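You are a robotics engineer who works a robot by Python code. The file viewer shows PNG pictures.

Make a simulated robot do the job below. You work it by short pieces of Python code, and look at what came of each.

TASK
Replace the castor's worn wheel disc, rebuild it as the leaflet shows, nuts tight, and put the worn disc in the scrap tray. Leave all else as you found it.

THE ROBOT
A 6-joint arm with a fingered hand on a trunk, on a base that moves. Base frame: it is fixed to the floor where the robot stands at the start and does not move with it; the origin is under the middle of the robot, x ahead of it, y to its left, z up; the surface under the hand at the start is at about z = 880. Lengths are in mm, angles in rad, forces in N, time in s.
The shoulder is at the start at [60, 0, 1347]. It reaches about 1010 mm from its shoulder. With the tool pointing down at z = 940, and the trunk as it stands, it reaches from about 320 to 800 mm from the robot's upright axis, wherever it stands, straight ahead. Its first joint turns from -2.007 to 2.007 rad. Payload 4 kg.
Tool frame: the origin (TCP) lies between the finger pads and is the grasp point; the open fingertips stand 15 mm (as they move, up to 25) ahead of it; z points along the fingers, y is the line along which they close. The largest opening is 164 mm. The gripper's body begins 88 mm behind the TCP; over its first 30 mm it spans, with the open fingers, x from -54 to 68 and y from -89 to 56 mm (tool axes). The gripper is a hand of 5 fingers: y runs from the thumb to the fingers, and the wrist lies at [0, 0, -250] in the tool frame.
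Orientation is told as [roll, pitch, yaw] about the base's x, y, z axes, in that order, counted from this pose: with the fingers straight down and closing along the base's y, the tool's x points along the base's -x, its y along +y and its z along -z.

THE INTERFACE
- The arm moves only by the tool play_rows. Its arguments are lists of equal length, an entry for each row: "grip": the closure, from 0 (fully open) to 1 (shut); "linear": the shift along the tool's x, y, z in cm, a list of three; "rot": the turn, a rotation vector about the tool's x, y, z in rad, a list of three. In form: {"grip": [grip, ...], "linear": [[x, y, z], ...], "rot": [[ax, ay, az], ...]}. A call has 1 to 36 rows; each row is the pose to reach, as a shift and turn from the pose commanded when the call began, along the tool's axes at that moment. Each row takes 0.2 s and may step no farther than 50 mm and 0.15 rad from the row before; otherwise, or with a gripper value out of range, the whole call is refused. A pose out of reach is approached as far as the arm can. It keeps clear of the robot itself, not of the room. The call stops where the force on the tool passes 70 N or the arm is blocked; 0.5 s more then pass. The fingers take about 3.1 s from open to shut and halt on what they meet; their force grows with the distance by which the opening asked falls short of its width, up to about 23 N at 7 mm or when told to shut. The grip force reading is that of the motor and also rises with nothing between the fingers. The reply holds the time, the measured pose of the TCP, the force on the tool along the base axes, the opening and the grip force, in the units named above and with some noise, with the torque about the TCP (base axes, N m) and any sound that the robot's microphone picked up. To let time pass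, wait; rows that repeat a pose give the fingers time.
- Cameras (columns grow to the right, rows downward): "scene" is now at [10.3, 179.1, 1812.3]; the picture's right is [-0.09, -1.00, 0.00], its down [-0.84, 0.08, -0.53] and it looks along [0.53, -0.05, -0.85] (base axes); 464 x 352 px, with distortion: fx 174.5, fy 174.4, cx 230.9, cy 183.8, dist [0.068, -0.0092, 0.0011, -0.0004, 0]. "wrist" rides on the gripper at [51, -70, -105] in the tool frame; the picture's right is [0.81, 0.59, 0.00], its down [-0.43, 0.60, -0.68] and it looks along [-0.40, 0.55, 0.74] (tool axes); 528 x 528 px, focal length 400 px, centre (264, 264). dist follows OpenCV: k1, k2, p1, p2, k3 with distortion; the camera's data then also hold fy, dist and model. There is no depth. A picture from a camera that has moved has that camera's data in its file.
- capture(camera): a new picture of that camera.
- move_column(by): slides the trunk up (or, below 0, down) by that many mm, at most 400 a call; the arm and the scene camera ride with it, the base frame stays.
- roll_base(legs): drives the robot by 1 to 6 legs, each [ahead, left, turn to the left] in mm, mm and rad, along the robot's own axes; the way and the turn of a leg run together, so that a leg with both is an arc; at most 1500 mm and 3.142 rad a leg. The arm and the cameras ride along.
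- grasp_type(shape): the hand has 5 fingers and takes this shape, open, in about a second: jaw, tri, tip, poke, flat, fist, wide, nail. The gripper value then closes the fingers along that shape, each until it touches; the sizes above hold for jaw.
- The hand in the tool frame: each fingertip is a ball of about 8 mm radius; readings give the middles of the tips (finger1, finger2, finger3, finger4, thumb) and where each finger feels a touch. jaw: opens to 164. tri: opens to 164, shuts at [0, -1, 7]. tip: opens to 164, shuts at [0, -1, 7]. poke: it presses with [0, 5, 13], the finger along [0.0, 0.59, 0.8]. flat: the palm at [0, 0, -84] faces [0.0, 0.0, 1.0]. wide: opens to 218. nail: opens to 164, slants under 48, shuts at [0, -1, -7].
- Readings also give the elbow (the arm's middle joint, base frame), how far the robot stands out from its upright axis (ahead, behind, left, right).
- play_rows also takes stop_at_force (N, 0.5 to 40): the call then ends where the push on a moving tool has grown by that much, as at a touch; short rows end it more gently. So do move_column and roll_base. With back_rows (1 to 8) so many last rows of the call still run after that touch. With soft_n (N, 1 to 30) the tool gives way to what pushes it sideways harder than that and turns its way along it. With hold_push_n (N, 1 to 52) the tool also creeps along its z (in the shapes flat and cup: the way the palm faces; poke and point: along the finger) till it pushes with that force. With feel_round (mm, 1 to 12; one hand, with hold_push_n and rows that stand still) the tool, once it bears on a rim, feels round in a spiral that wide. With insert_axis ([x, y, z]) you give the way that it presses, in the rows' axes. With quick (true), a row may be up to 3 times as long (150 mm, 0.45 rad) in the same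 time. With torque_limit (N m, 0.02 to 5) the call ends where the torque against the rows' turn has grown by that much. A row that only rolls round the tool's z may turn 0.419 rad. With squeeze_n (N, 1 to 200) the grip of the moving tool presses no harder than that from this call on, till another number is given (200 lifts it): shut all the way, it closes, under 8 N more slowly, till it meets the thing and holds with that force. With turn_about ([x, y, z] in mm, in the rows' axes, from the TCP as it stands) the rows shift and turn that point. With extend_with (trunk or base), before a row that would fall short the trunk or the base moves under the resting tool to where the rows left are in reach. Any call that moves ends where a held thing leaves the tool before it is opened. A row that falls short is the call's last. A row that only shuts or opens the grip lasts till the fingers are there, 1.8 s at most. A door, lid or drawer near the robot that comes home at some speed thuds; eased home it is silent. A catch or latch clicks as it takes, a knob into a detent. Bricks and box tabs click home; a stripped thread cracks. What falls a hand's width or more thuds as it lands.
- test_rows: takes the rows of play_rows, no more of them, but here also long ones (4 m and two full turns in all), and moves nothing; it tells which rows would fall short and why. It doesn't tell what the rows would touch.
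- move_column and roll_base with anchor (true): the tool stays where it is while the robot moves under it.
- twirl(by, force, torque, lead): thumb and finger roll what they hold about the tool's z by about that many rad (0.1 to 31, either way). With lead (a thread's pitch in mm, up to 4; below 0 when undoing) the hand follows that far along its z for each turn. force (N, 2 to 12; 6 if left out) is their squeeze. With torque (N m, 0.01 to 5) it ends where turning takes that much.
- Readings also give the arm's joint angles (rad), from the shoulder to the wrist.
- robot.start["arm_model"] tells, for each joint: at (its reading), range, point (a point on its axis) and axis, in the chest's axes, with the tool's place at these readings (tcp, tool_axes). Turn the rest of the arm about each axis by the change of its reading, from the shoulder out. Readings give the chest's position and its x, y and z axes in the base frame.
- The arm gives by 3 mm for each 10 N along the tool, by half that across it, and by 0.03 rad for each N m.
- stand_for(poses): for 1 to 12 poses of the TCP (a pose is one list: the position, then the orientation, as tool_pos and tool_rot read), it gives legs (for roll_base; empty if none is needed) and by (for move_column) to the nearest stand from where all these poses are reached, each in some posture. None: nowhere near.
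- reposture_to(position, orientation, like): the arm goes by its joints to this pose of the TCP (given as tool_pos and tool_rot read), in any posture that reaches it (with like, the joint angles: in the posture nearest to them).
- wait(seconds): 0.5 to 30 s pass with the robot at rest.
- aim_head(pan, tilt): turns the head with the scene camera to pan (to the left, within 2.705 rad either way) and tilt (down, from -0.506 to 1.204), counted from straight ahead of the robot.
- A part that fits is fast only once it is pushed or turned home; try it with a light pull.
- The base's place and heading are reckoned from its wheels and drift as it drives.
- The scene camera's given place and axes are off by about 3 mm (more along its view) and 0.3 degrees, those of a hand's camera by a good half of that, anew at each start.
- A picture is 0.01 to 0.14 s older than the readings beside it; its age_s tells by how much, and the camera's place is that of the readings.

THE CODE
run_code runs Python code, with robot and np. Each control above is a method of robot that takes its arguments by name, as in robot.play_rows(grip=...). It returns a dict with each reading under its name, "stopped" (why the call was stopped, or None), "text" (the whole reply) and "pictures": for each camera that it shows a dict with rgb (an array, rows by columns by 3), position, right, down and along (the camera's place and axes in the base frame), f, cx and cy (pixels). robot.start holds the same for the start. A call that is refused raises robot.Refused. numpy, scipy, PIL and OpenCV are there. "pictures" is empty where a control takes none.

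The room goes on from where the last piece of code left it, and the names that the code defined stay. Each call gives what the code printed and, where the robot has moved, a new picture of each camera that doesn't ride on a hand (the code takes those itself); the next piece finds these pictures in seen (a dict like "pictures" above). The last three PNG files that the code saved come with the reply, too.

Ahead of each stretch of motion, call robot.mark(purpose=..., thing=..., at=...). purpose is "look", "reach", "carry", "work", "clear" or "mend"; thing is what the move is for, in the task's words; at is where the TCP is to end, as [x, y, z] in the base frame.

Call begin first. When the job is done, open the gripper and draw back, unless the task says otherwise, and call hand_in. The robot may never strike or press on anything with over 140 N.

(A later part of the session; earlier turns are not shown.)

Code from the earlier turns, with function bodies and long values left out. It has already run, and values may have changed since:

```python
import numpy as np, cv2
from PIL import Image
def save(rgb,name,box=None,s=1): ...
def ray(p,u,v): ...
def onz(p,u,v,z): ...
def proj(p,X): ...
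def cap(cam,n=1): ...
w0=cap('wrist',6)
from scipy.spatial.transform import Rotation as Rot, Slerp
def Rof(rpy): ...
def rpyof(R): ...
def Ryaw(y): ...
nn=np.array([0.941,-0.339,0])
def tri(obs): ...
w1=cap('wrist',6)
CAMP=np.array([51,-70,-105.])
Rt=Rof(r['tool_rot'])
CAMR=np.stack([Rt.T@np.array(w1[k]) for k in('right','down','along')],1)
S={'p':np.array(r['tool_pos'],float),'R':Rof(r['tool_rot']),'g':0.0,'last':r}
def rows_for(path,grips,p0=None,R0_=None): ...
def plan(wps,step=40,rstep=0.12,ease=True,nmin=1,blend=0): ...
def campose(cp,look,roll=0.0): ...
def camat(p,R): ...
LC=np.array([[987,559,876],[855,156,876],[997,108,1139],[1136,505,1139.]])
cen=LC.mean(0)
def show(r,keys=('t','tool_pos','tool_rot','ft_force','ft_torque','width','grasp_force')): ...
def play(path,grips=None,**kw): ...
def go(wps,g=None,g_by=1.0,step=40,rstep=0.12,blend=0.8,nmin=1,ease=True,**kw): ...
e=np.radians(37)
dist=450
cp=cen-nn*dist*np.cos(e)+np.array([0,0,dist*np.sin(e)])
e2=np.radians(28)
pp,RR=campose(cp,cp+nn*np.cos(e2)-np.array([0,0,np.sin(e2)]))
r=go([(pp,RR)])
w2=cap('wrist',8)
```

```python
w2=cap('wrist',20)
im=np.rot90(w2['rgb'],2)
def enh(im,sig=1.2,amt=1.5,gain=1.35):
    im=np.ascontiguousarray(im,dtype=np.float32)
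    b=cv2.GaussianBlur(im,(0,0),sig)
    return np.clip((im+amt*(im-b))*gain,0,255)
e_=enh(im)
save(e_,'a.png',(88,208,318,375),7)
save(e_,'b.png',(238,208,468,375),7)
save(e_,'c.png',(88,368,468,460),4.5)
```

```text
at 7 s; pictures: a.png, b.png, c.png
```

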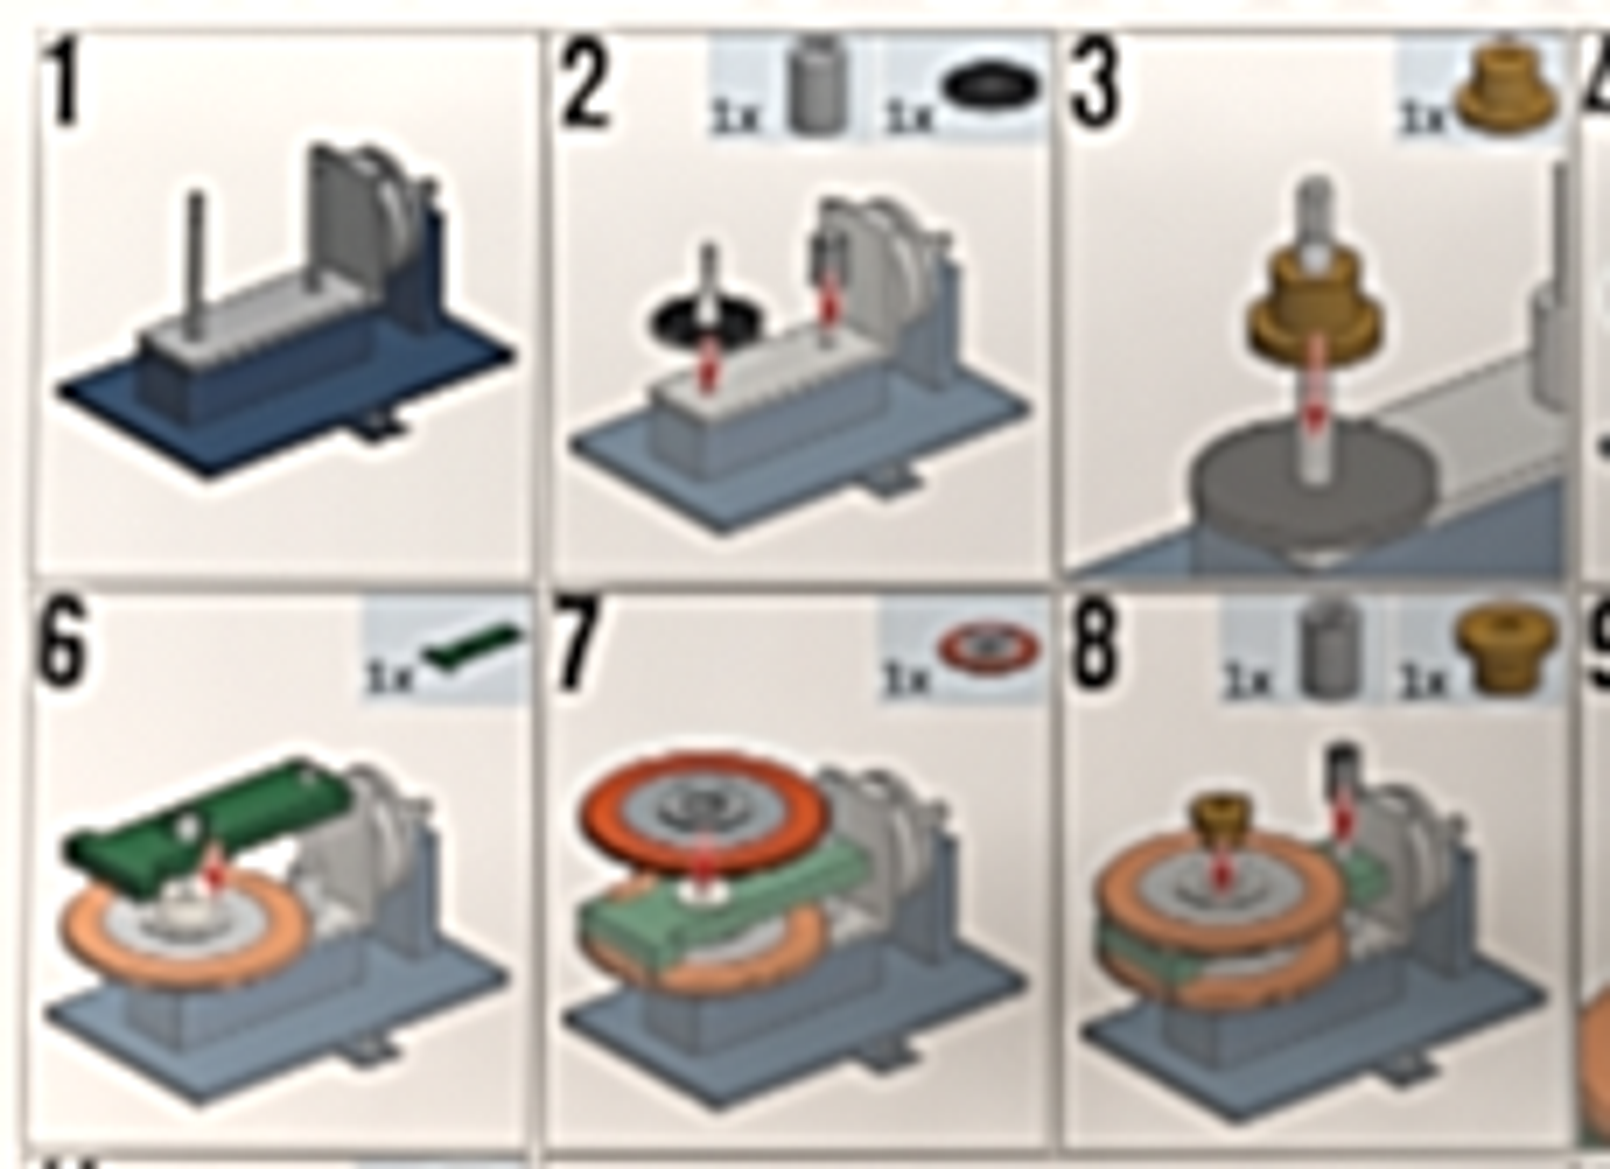

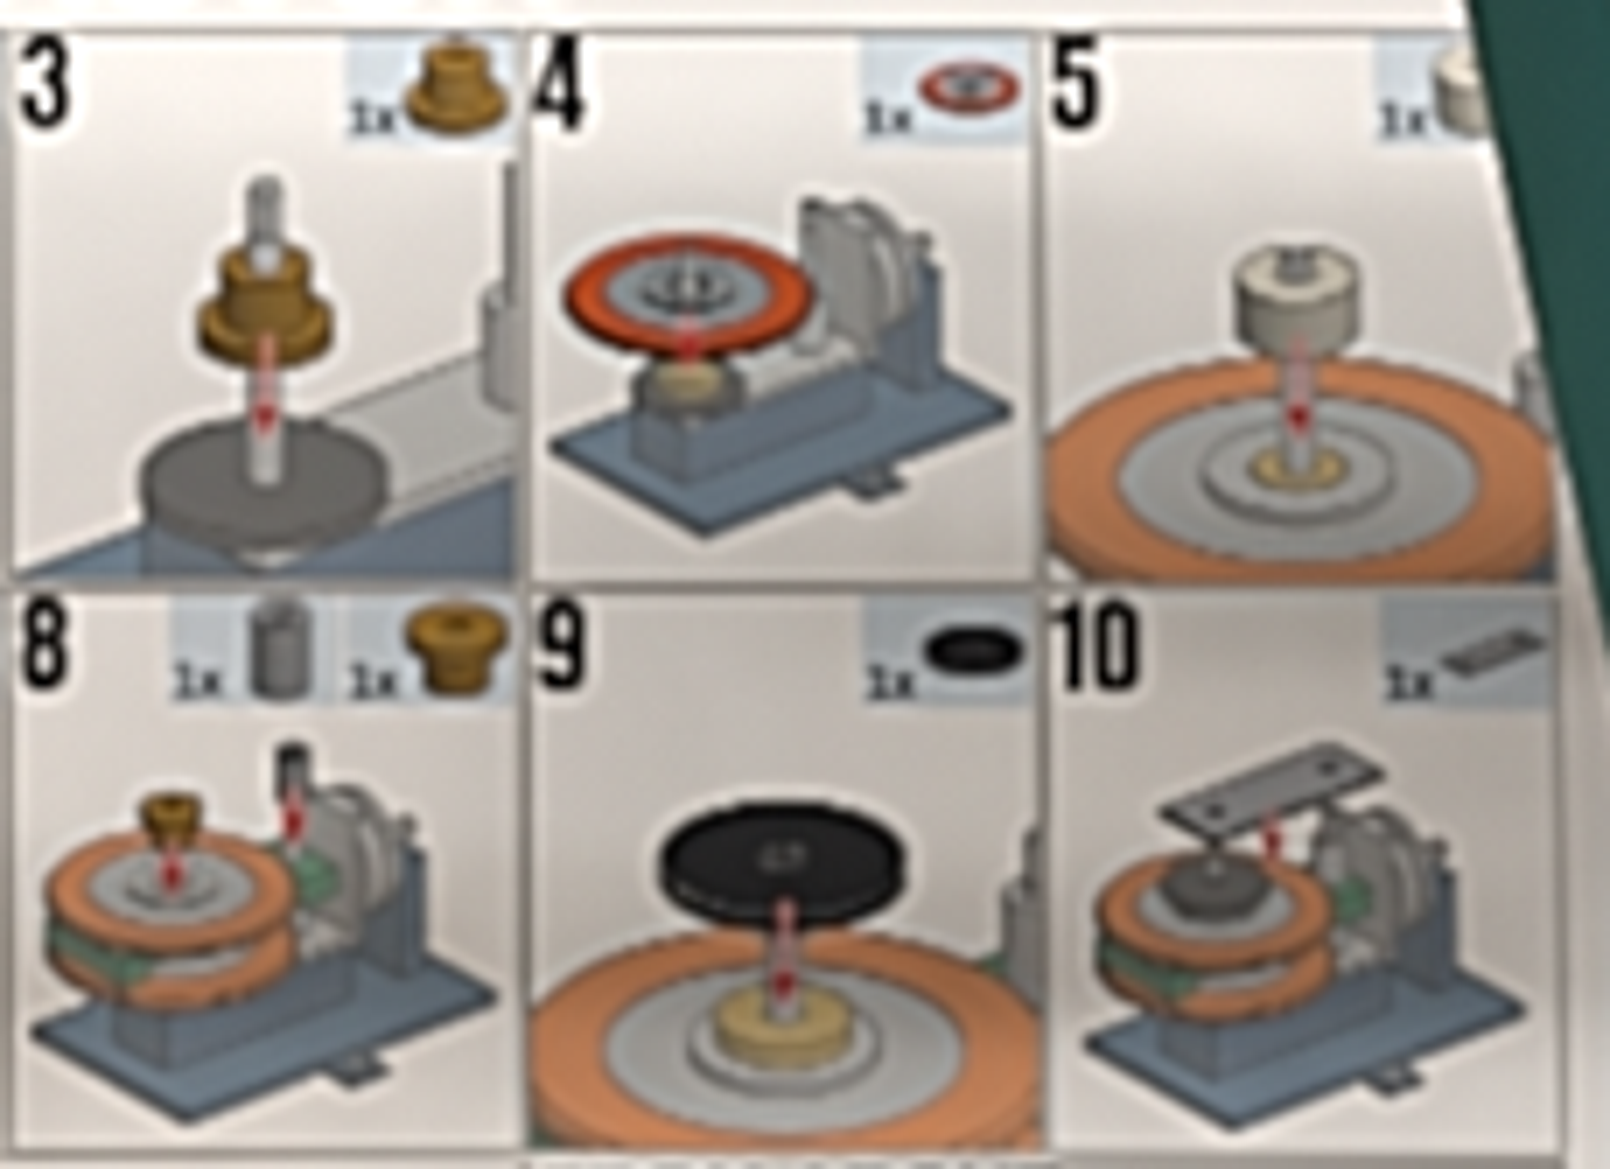

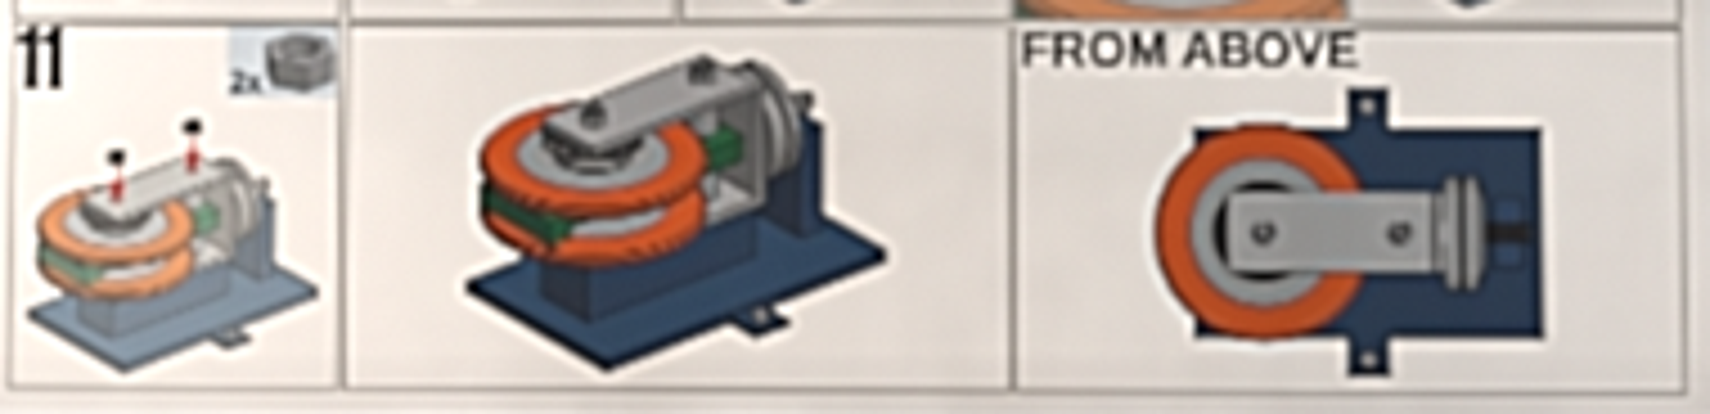

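```python
from PIL import ImageDraw
def up(p):
    """the same wrist picture turned upright (180 deg)"""
    q=dict(p);q['rgb']=np.ascontiguousarray(np.rot90(p['rgb'],2));q['right']=-np.array(p['right']);q['down']=-np.array(p['down']);return q
W0,W1,W2=up(w0),up(w1),up(w2)
def view(p,name,box=None,s=2,pts=(),curves=(),sharp=0.8,gain=1.2,grid=0):
    im=enh(p['rgb'],1.2,sharp,gain)
    im=Image.fromarray(im.astype(np.uint8))
    if box is None: box=(0,0,im.width,im.height)
    box=tuple(int(b) for b in box)
    im=im.crop(box);im=im.resize((int(im.width*s),int(im.height*s)),Image.BICUBIC)
    d=ImageDraw.Draw(im)
    f=lambda X:(proj(p,X)-box[:2])*s
    for X in pts:
        u,v=f(X)[0];d.line([u-7,v,u+7,v],fill=(255,0,255));d.line([u,v-7,u,v+7],fill=(255,0,255))
    for i,C in enumerate(curves):
        for u,v in f(C): d.ellipse([u-1,v-1,u+1,v+1],fill=[(0,255,0),(0,255,255),(255,255,0),(255,0,255)][i%4])
    if grid:
        for u in range(-(-box[0]//grid)*grid,box[2],grid): d.line([(u-box[0])*s,0,(u-box[0])*s,10],fill=(255,255,0));d.text(((u-box[0])*s+2,10),str(u),fill=(255,255,0))
        for v in range(-(-box[1]//grid)*grid,box[3],grid): d.line([0,(v-box[1])*s,10,(v-box[1])*s],fill=(255,255,0));d.text((12,(v-box[1])*s-5),str(v),fill=(255,255,0))
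    im.save(name)
def circ(c,r,n=60):
    a=np.linspace(0,2*np.pi,n,endpoint=False);return np.array(c,float)+r*np.stack([np.cos(a),np.sin(a),0*a],1)
print('nutA',tri([(W1,105+398/6,210+258/6),(W0,130+230/4,375/4)]))
print('nutB',tri([(W1,105+855/6,210+168/6),(W0,130+422/4,352/4)]))
print('base corner',tri([(W1,105+333/6,210+972/6),(W0,130+200/4,722/4)]))
print('base corner2',tri([(W1,105+1354/6,210+720/6),(W0,130+647/4,652/4)]))
print('stem tip',tri([(W1,105+1255/6,210+247/6),(W2,1168/2.5,1182/2.5)]))
print('leaf BR',tri([(W1,745/2,623/2),(W2,1179/2.5,1157/2.5)]))
print('rack corner',tri([(W1,552/2,391/2),(W2,587/2.5,1254/2.5)]))
for z in (985,995,1005):
    print(z,[onz(W1,105+a/6,210+b/6,z) for a,b in((280,215),(303,397),(1010,258),(932,90))])
print([onz(W1,a/2,b/2,875) for a,b in((272,299),(396,451),(552,391),(417,258))])
```

```text
nutA (array([ 656.7,  262.3, 1003.1]), [array([-0.9, -0.1]), array([0.6, 0.1])])
nutB (array([ 728.9,  235.3, 1003.3]), [array([-0.8,  0.1]), array([ 0.5, -0. ])])
base corner (array([600.5, 220.6, 887. ]), [array([-0.3, -0. ]), array([0.2, 0. ])])
base corner2 (array([785.6, 152.3, 885.9]), [array([-0.7,  0.1]), array([ 0.4, -0.1])])
stem tip (array([802.3, 211.6, 958. ]), [array([-1.1,  0.9]), array([-0.7, -2. ])])
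leaf BR (array([844.2, 142.3, 883.7]), [array([-1.6,  1.2]), array([-0.8, -2.4])])
rack corner (array([890.3, 395.9, 882. ]), [array([-0.4,  0.4]), array([-0.1, -1. ])])
985 [array([651. , 301.2, 985. ]), array([635.5, 259.9, 985. ]), array([748.9, 216.4, 985. ]), array([763.3, 259.8, 985. ])]
995 [array([648.3, 290.7, 995. ]), array([633.4, 250.7, 995. ]), array([742.9, 208.8, 995. ]), array([756.9, 250.7, 995. ])]
1005 [array([ 645.6,  280.3, 1005. ]), array([ 631.2,  241.6, 1005. ]), array([ 737. ,  201.1, 1005. ]), array([ 750.5,  241.6, 1005. ])]
[array([768.6, 670.8, 875. ]), array([756.7, 415.1, 875. ]), array([897.1, 403.4, 875. ]), array([917.9, 655.4, 875. ])]
at 7 s; pictures: none, as the robot has not moved
```

```python
robot.mark(purpose='reach',thing='spanner',at=[635,265,1085])
r=go([(np.array([635,265,1085.]),Ryaw(-1.62))])
W3=up(cap('wrist',10))
view(W3,'a.png',None,2.5,grid=50)
u,v=proj(W3,[690,250,1000])[0]
view(W3,'b.png',(u-110,v-110,u+110,v+110),6,grid=20)
```

```text
t: 9.3 | tool_pos: [633.3, 264.7, 1084.9] | tool_rot: [-0.001, -0.004, -1.623] | ft_force: [0.3, 0.7, -0.5] | ft_torque: [-0.01, 0.0, 0.02] | width: 164.0 | grasp_force: 0.0 | joints allow a turn about the tool's z of: [2.967, -2.967]
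at 9 s; pictures: scene, a.png, b.png
```

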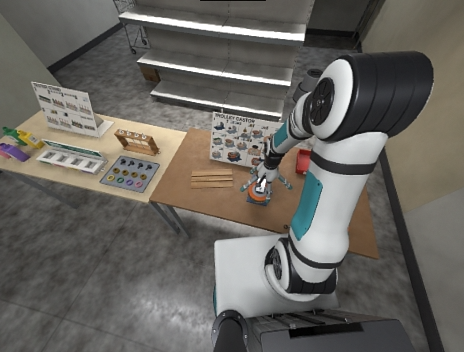

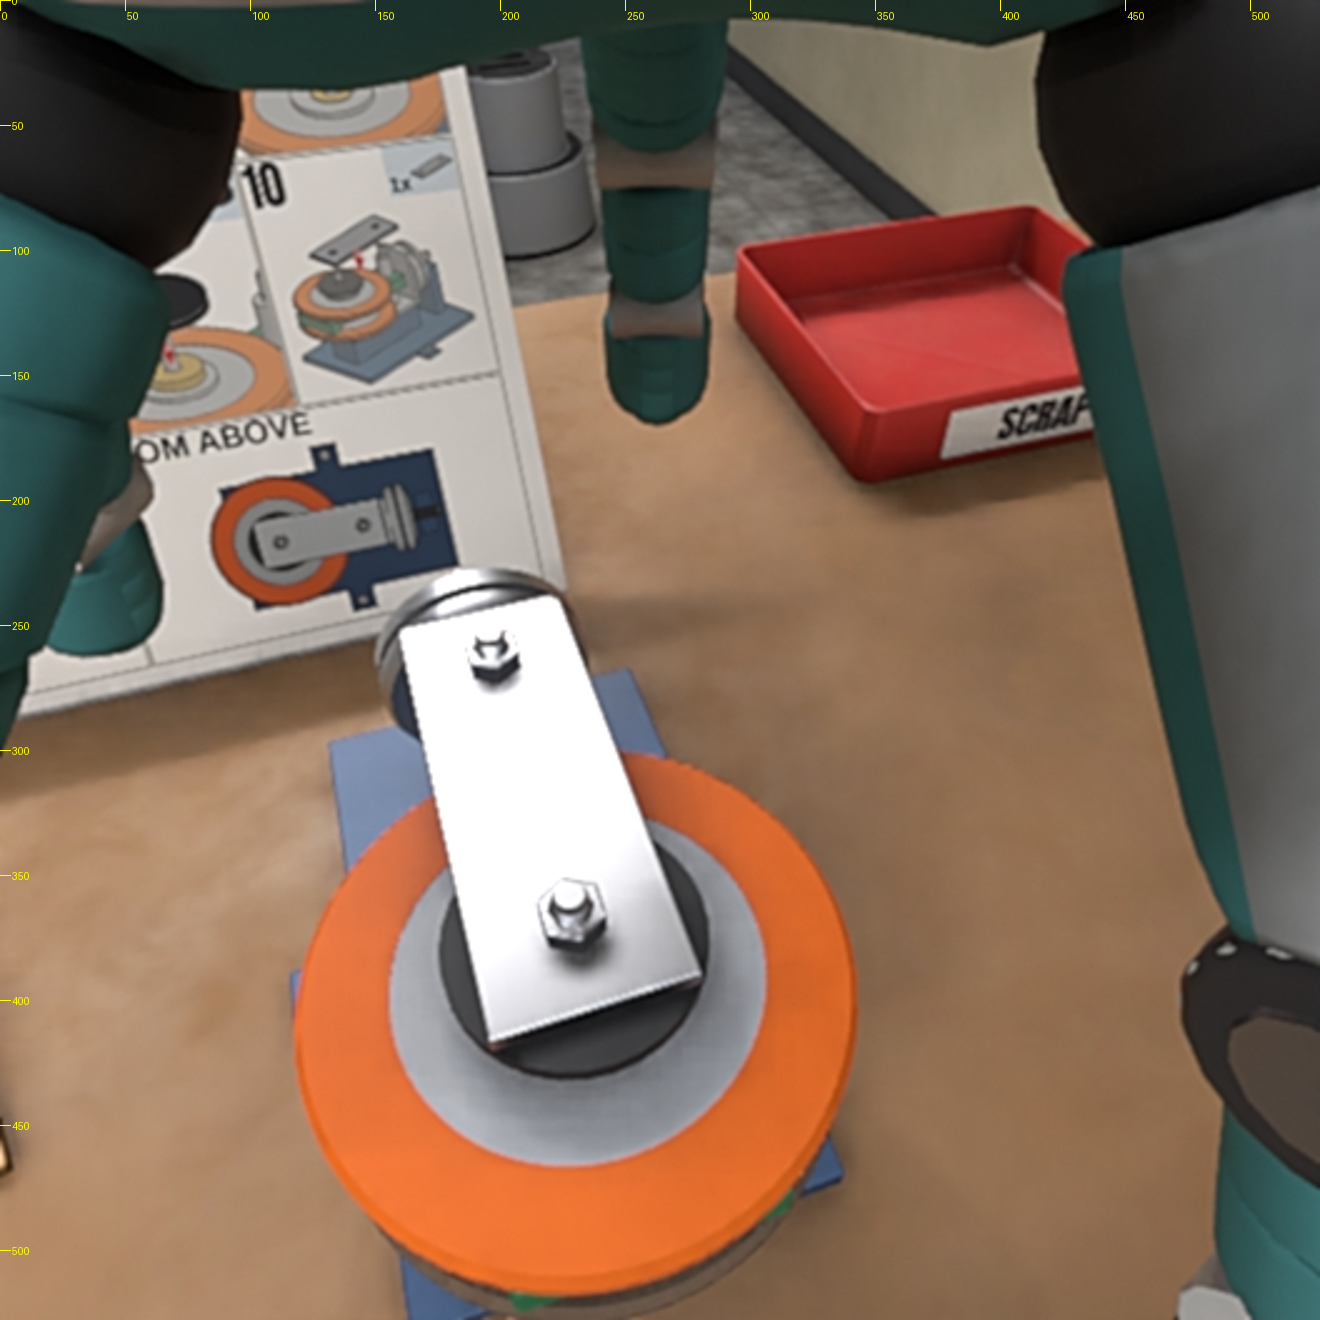

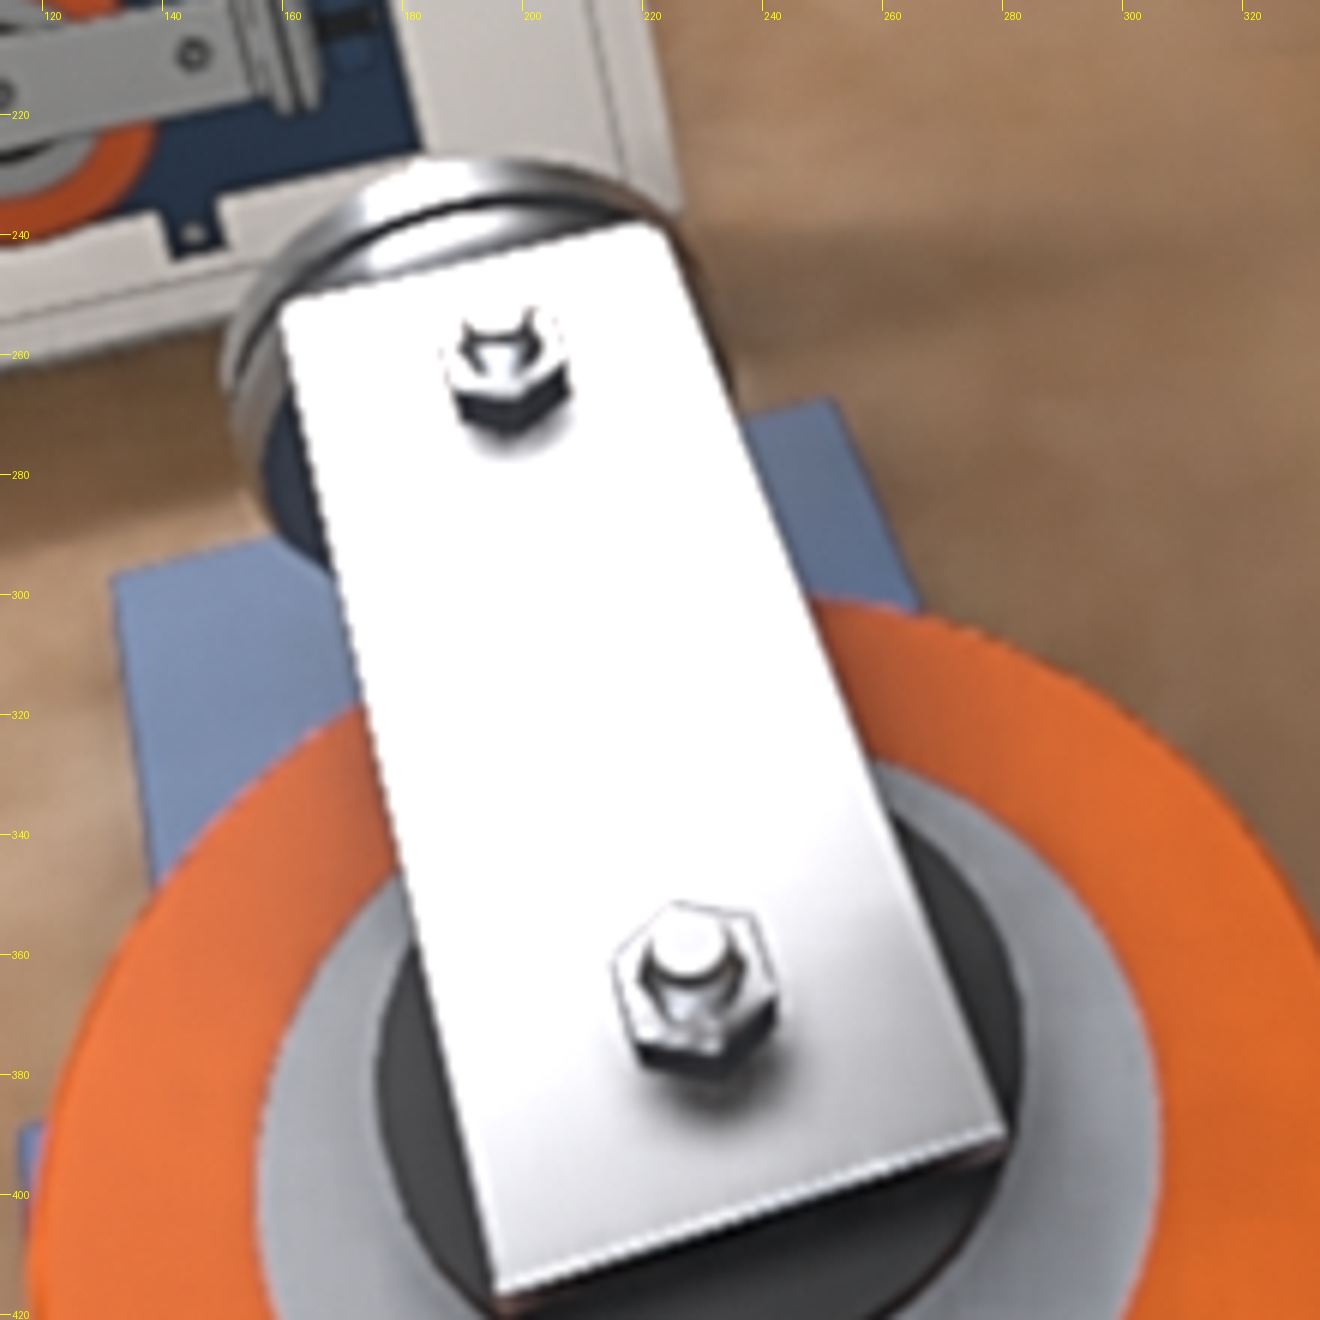

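```python
np.set_printoptions(precision=2,suppress=True)
u,v=proj(W3,[690,250,1000])[0];bx,by=int(u-110),int(v-110);print(bx,by)
q=lambda a,b:(W3,bx+a/6,by+b/6)
o=lambda a,b:(W1,105+a/6,210+b/6)
for nm,a,b in (('plate near-right',q(1006,1131),o(303,397)),('plate near-left',q(496,1290),o(280,215)),('base far right',q(833,397),o(1354,708)),('base near right',(W3,843/2.5,1177/2.5),o(333,960)),
   ('nutA top',q(695,975),o(398,250)),('nutB top',q(503,358),o(855,162))):
    print(nm,tri([a,b]))
view(W3,'a.png',(205,340,255,390),20,sharp=0.5,gain=0.9,grid=5)
view(W3,'b.png',(172,238,222,288),20,sharp=0.5,gain=0.9,grid=5)
view(W1,'c.png',(155,222,265,272),14,sharp=0.8,gain=1.3,grid=10)
```

```text
113 201
plate near-right (array([634.48, 252.85, 992.95]), [array([0.8, 1. ]), array([ 0.5, -0.5])])
plate near-left (array([650.35, 294.56, 991.94]), [array([1.5, 1.9]), array([ 0.8, -0.8])])
base far right (array([788.99, 154.09, 886.7 ]), [array([0.6, 0.8]), array([ 0.5, -0.7])])
base near right (array([601.56, 224.67, 883.31]), [array([-0.6, -0.6]), array([-0.5,  0.3])])
nutA top (array([660.1 , 266.96, 999.85]), [array([1. , 1.2]), array([ 0.6, -0.6])])
nutB top (array([733.47, 239.87, 999.81]), [array([0.9, 1.2]), array([ 0.5, -0.8])])
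at 9 s; pictures: a.png, b.png, c.png
```

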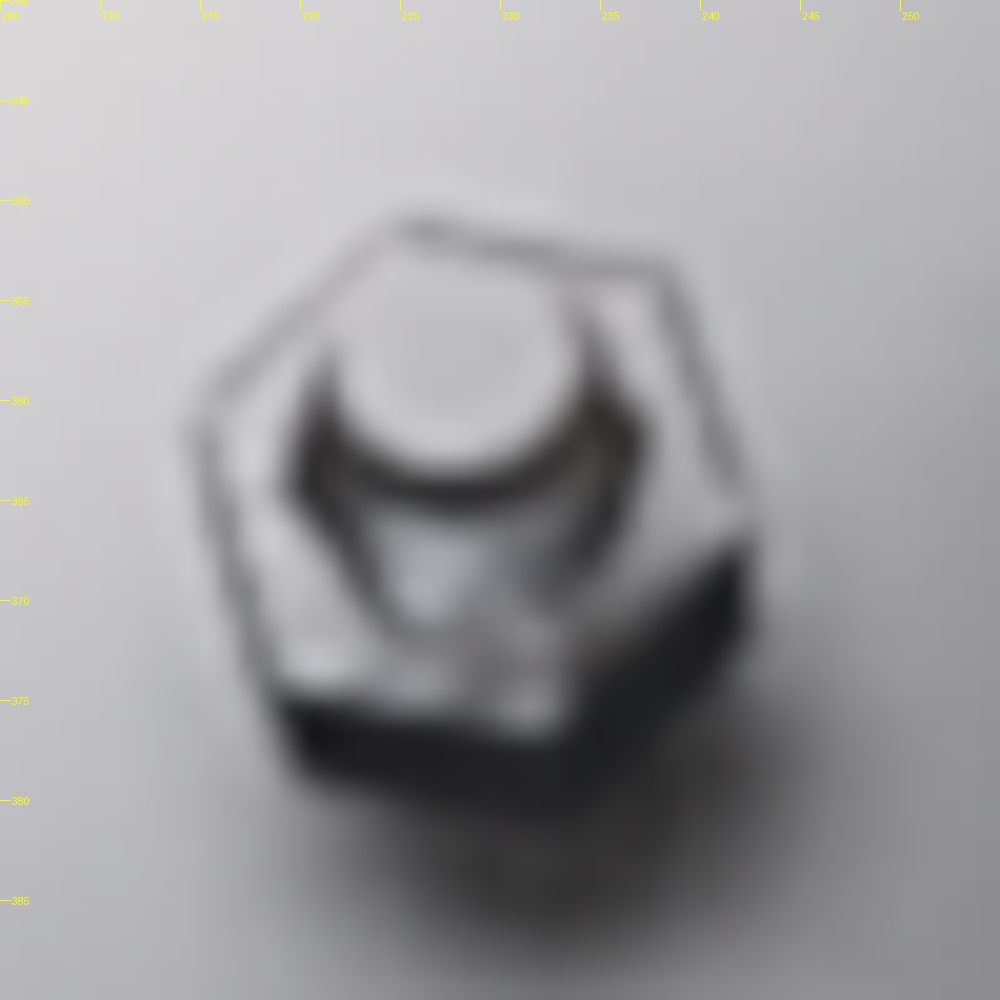

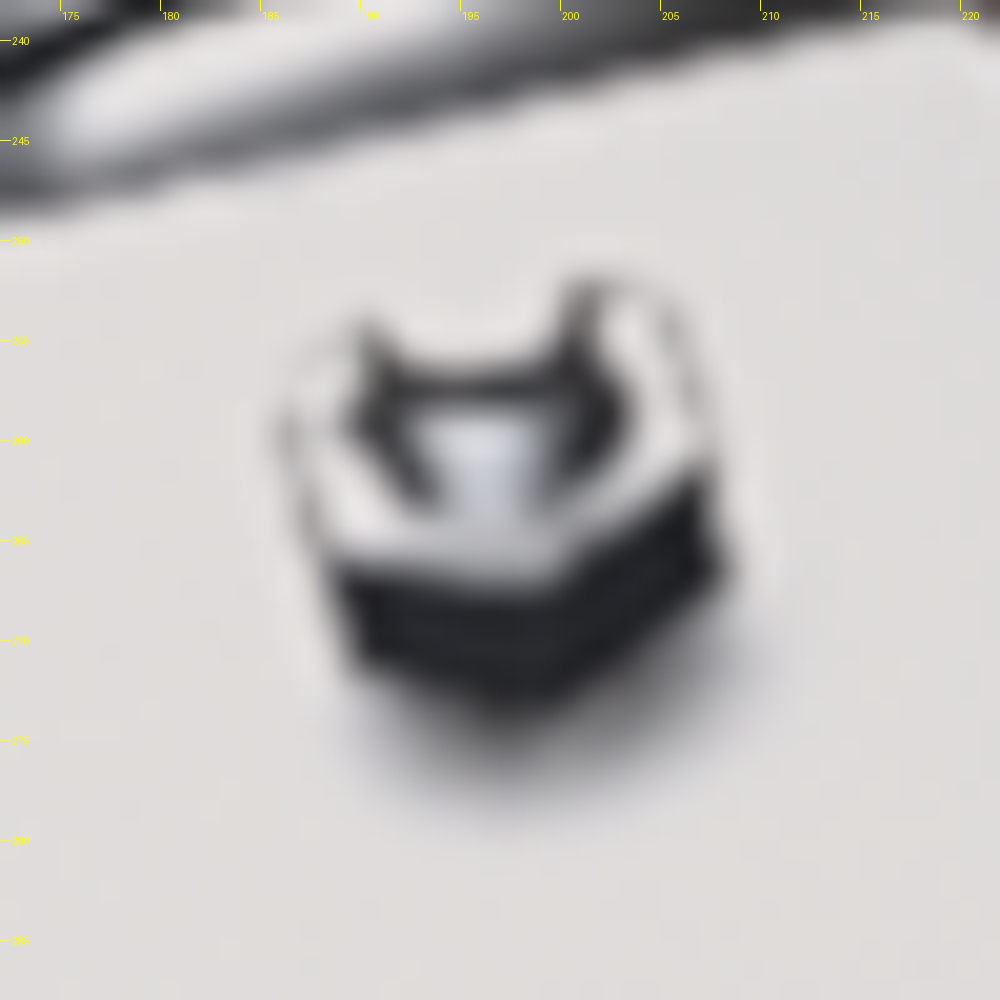

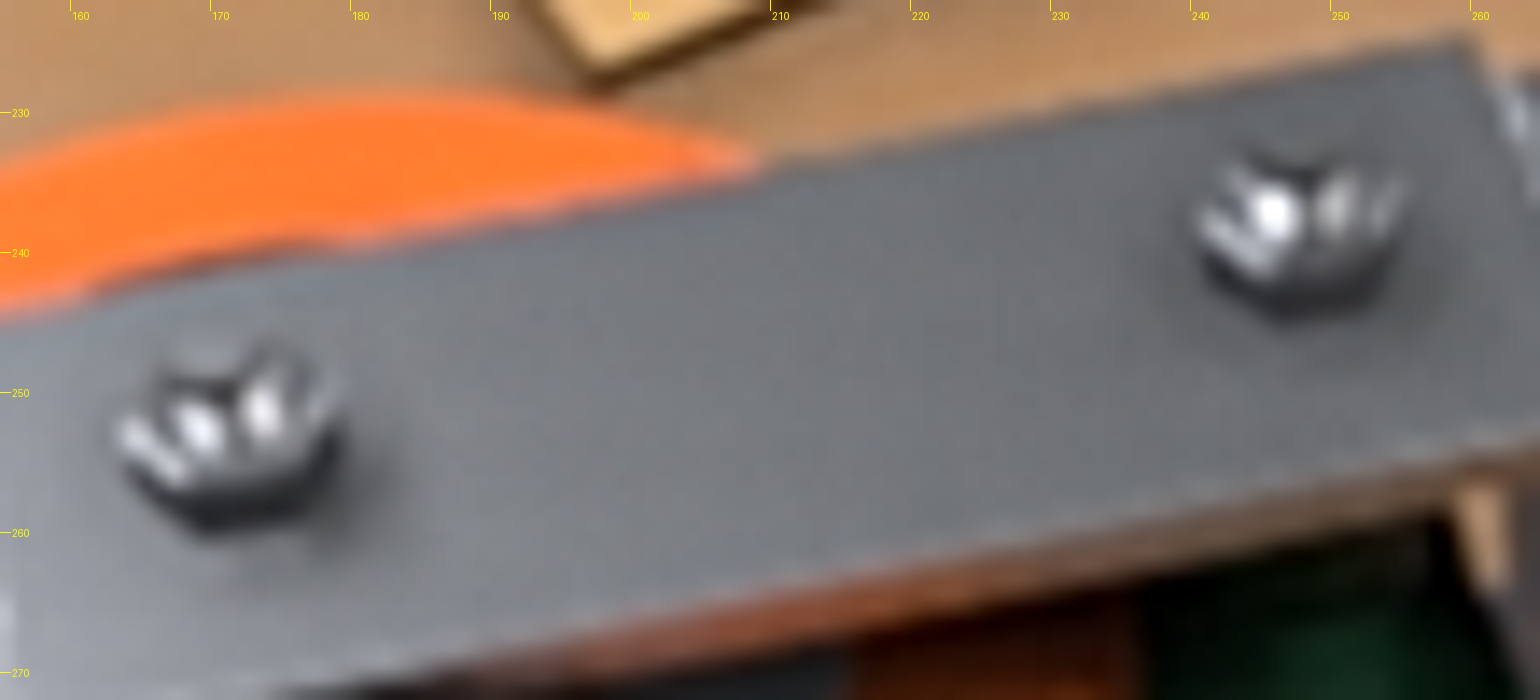

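```python
VA=[(224.8,351.2),(238.4,353.6),(242.4,366.2),(232.8,376.6),(218.7,374.6),(214.8,360.8)]
P=np.array([onz(W3,u,v,999.5) for u,v in VA]);c=P.mean(0);print(c,np.linalg.norm(P-c,axis=1),np.degrees(np.arctan2((P-c)[:,1],(P-c)[:,0])))
VB=[(186.2,258.3),(188.6,266.2),(199.3,267.4),(207.3,260.5),(205,252.6)]
P=np.array([onz(W3,u,v,999.5) for u,v in VB]);c=(P[0]+P[3]+P[1]+P[4])/4;print(c,np.linalg.norm(P-c,axis=1),np.degrees(np.arctan2((P-c)[:,1],(P-c)[:,0])))
from scipy.optimize import least_squares
from scipy.ndimage import map_coordinates,gaussian_filter
def edges(p,C,rng=4,skip=None,chan=None,sign=0):
    """snap projected closed curve C (3D) to the strongest colour edge along its normal"""
    uv=proj(p,C);t=np.roll(uv,-1,0)-np.roll(uv,1,0);t/=np.linalg.norm(t,axis=1)[:,None];nr=np.stack([t[:,1],-t[:,0]],1)
    if np.mean(np.sum((uv-uv.mean(0))*nr,1))<0: nr=-nr
    s=np.arange(-rng,rng+.01,.25);out=[];im=np.asarray(p['rgb'],float)
    for i in range(len(uv)):
        if skip is not None and skip[i]: continue
        xy=uv[i]+s[:,None]*nr[i]-0.5
        if xy.min()<1 or xy.max()>im.shape[0]-2: continue
        pr=np.stack([map_coordinates(im[...,k],[xy[:,1],xy[:,0]],order=1) for k in range(3)],1)
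        pr=gaussian_filter(pr,(2,0),mode='nearest');g=np.gradient(pr,axis=0)*4
        m=np.linalg.norm(g,axis=1) if chan is None else g@np.array(chan,float)
        if chan is not None and sign==0: m=abs(m)
        elif sign: m=m*sign
        j=np.argmax(m)
        if j in(0,len(s)-1) or m[j]<4: continue
        d=0.5*(m[j-1]-m[j+1])/(m[j-1]-2*m[j]+m[j+1]-1e-9)
        out.append(uv[i]+(s[j]+d*.25)*nr[i])
    return np.array(out)
def onzs(p,uv,z):
    uv=np.asarray(uv,float);d=((uv[:,0]-p['cx'])/p['f'])[:,None]*p['right']+((uv[:,1]-p['cy'])/p['f'])[:,None]*p['down']+p['along']
    return p['position']+d*((z-p['position'][2])/d[:,2])[:,None]
def fitc(ps,c,r,fixz=True,fixr=False,rng=5,its=3,arc=None,chan=None,sign=0,verbose=True):
    c=np.array(c,float)
    for it in range(its):
        E=[]
        for k,p in enumerate(ps):
            a=np.linspace(0,2*np.pi,120,endpoint=False);sk=None
            if arc is not None:
                az=np.arctan2(*(p['position']-c)[[1,0]]);rel=np.degrees((a-az+np.pi)%(2*np.pi)-np.pi)
                sk=~np.any([(rel>=lo)&(rel<=hi) for lo,hi in arc],0)
            E.append(edges(p,circ(c,r,120),max(1.5,rng/(it+1)),sk,chan,sign))
        def res(x):
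            z=c[2] if fixz else x[2];rr=r if fixr else x[3]
            return np.concatenate([np.linalg.norm(onzs(p,e,z)[:,:2]-x[:2],axis=1)-rr for p,e in zip(ps,E) if len(e)])
        s=least_squares(res,[*c,r],loss='cauchy',f_scale=0.25)
        c=np.array([s.x[0],s.x[1],c[2] if fixz else s.x[2]]);r=r if fixr else s.x[3]
    e=res(s.x)
    if verbose: print('circle',c,'r %.2f'%r,'n',len(e),'inl',int((abs(e)<.4).sum()),'med %.2f'%np.median(abs(e)))
    return c,r
g=fitc([W3],[660,267,978],41,rng=8);g1=fitc([W1],[660,267,978],41,rng=8)
g2=fitc([W1,W3],g[0],g[1],fixz=False)
view(W3,'a.png',(100,220,380,528),4,curves=[circ(*g2)])
view(W1,'b.png',(105,210,345,380),6,curves=[circ(*g2)])
for nm,(a,b) in (('ring',(604,438)),('open',(578,315))): print(nm,onz(w0,a/1.5,b/1.5,882))
print(onz(W1,125/2,1035/2,882))
view(W0,'c.png',(100,215,170,335),9,grid=10)
```

```text
[661.17 267.   999.5 ] [7.87 7.74 7.45 7.82 7.88 7.64] [ -20.27  -78.18 -140.4   160.2   103.67   38.34]
[736.02 239.04 999.5 ] [7.16 7.66 7.53 7.05 7.81] [  43.51  103.86  159.58 -137.4   -76.45]
circle [659.05 268.07 978.  ] r 42.09 n 98 inl 95 med 0.06
circle [658.75 264.23 978.  ] r 42.68 n 100 inl 52 med 0.37
circle [660.5  267.23 974.45] r 42.82 n 196 inl 125 med 0.16
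ring [473.75 152.91 882.  ]
open [433.09   3.21 882.  ]
[471.41 148.58 882.  ]
at 9 s; pictures: a.png, b.png, c.png
```

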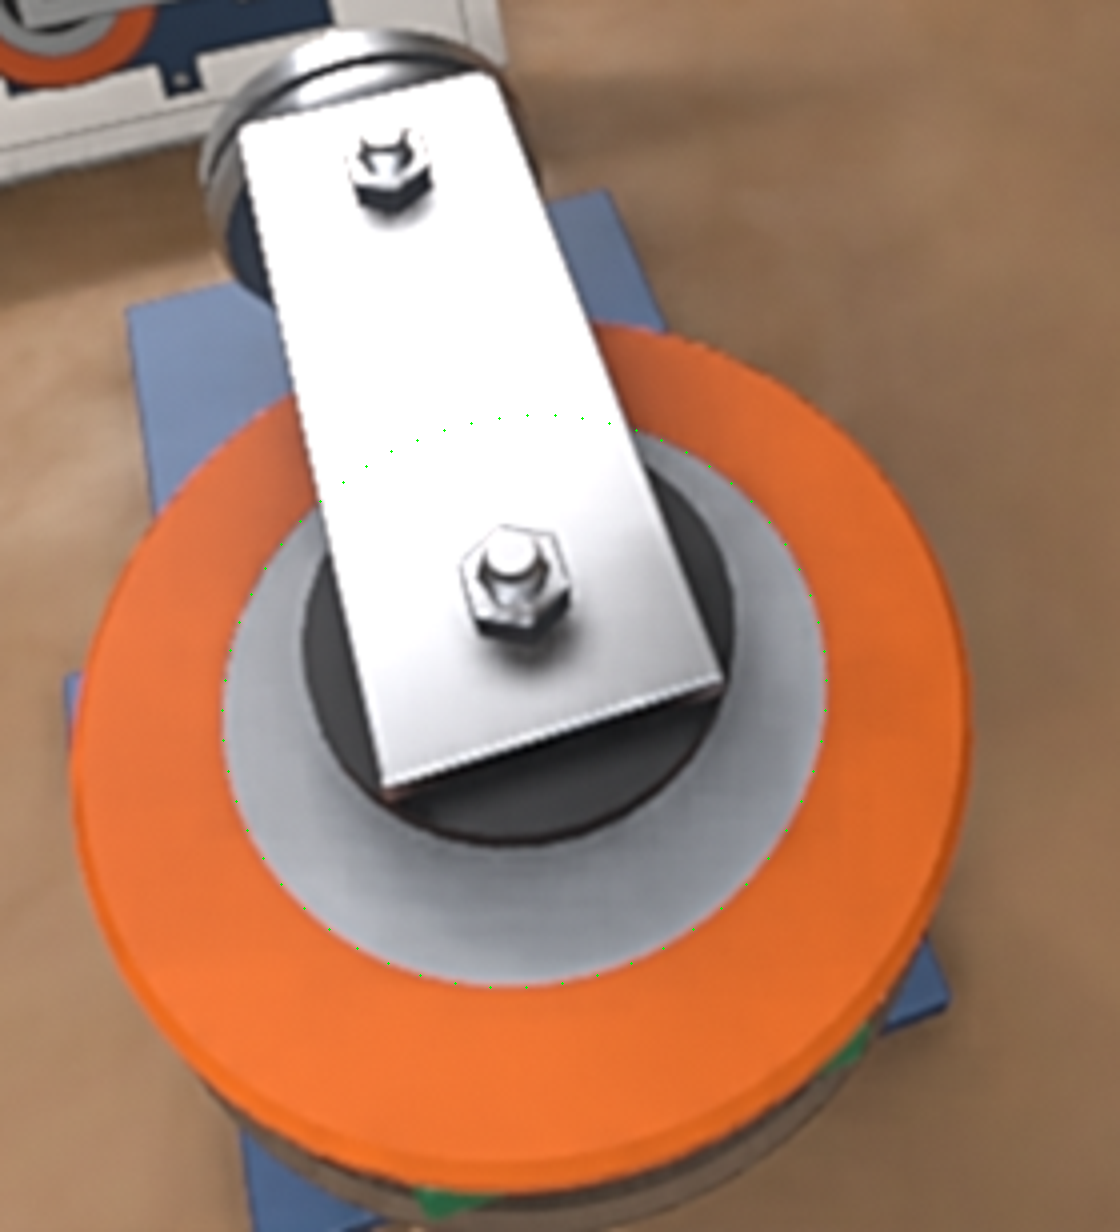

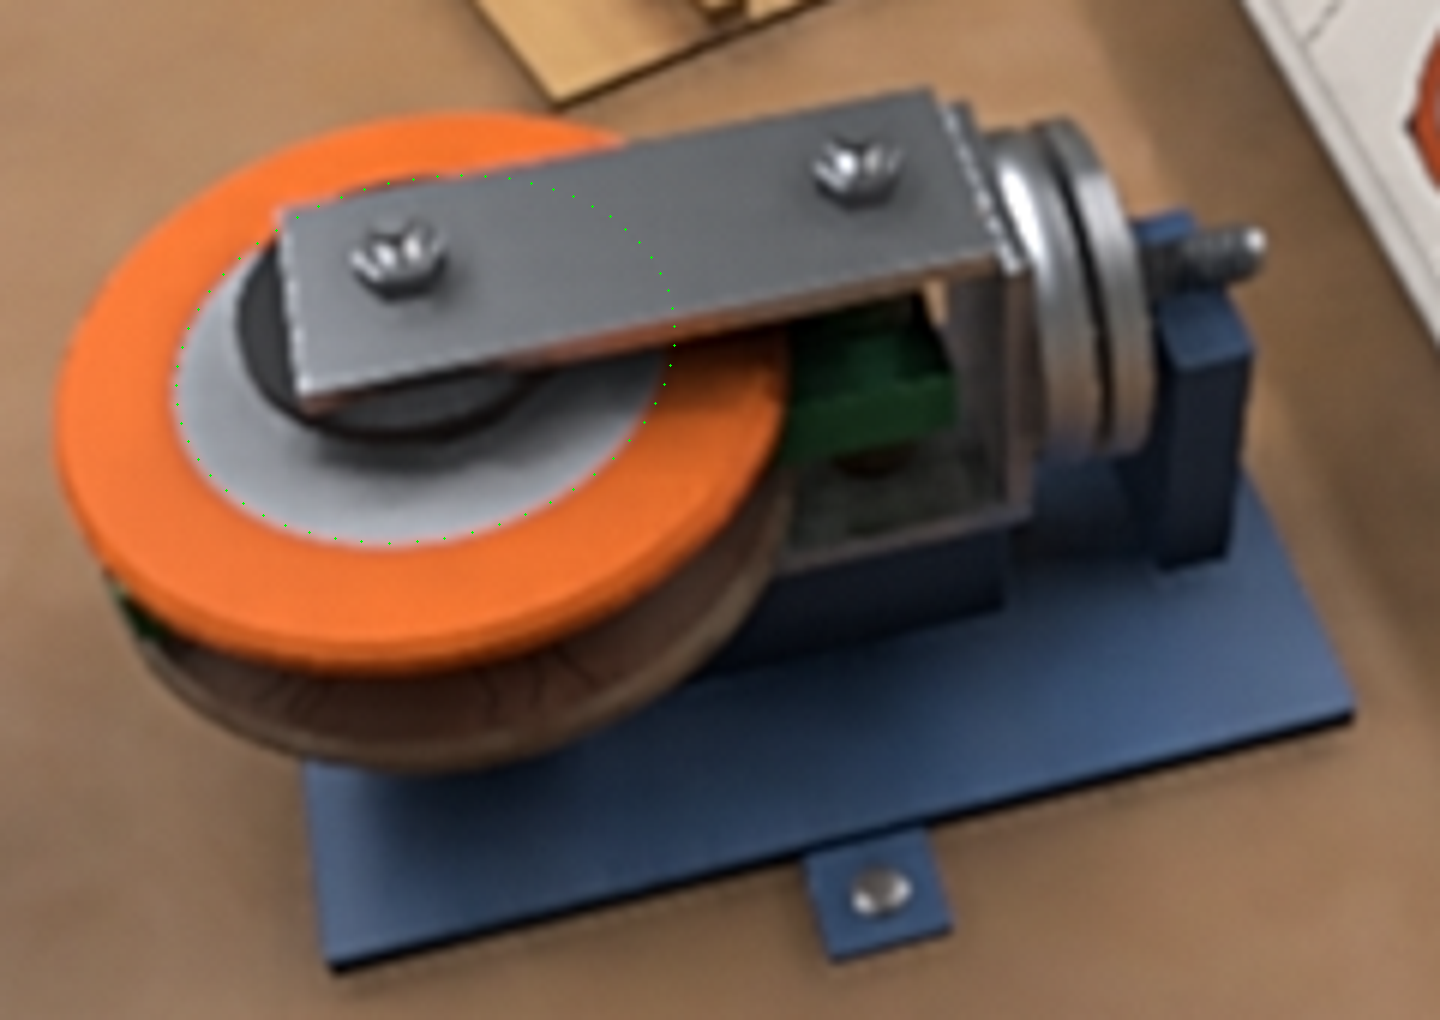

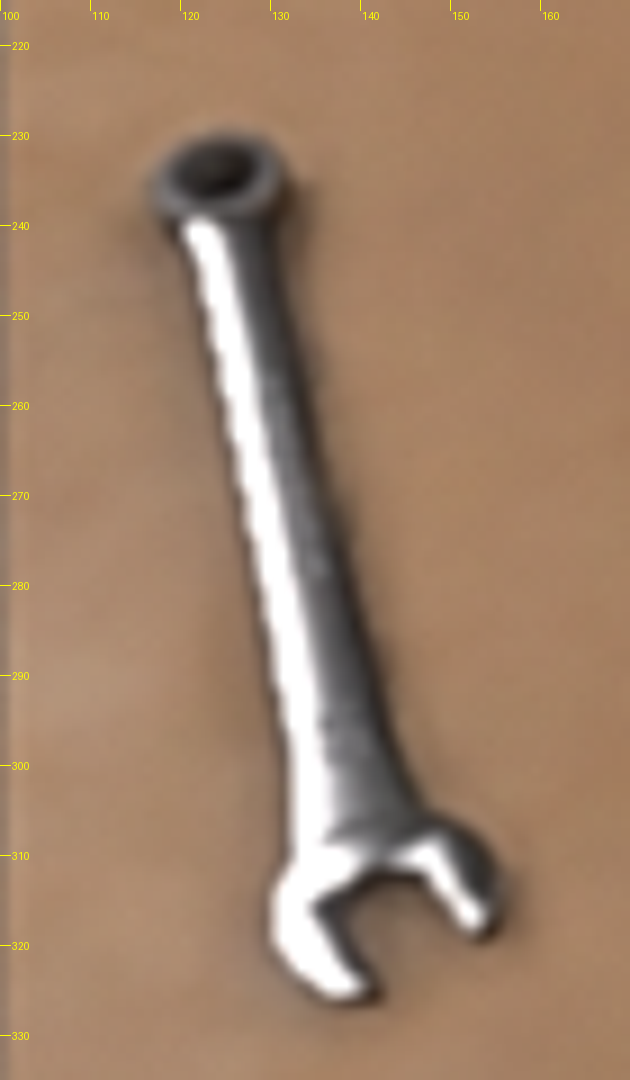

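```python
A=np.array([660.7,267.0]);
robot.mark(purpose='reach',thing='front nut',at=[661,267,1022])
r=go([(np.array([*A,1022.]),Ryaw(np.radians(-80)))],g=1-26/164,nmin=12,g_by=0.6)
print(r['text'])
W4=up(cap('wrist',10))
view(W4,'a.png',None,2.5,grid=50,gain=1.0,pts=[[*A,999.5]])
```

```text
t: 12.2 | tool_pos: [659.8, 265.9, 1022.2] | tool_rot: [-0.005, -0.003, -1.4] | ft_force: [0.0, 0.0, 0.7] | ft_torque: [0.0, 0.02, 0.03] | width: 26.9 | grasp_force: 0.0 | joints allow a turn about the tool's z of: [3.142, -2.793]
t: 12.2
tool_pos: [659.8, 265.9, 1022.2]
tool_rot: [-0.005, -0.003, -1.4]
ft_force: [0.0, 0.0, 0.7]
ft_torque: [0.0, 0.02, 0.03]
width: 26.9
grasp_force: 0.0
shape: nail
fingertips: [[112.6, -36.8, -10.7], [12.0, 17.2, -7.9], [-12.4, 16.4, -7.2], [-113.3, -36.8, -10.8], [-0.4, -22.1, -7.1]]
joint angles: [0.079, 0.553, 0.0, 2.169, -0.01, 0.421, -0.241]
elbow: [459.9, 281.0, 1628.0]
joints allow a turn about the tool's z of: [3.142, -2.793]
trunk travel left (down, up): [-875.0, 115.0]
robot x, y, heading: [184.4, 297.3, -0.001]
stands out: [549.0, 339.0, 312.0, 313.0]
chest position: [182.4, 301.6, 1346.9]
chest axes: [[1.0, -0.0014, -0.0014], [0.0014, 1.0, -0.0007], [0.0014, 0.0007, 1.0]]
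head pan, tilt: [-0.094, 1.012]
at 12 s; pictures: scene, a.png
```

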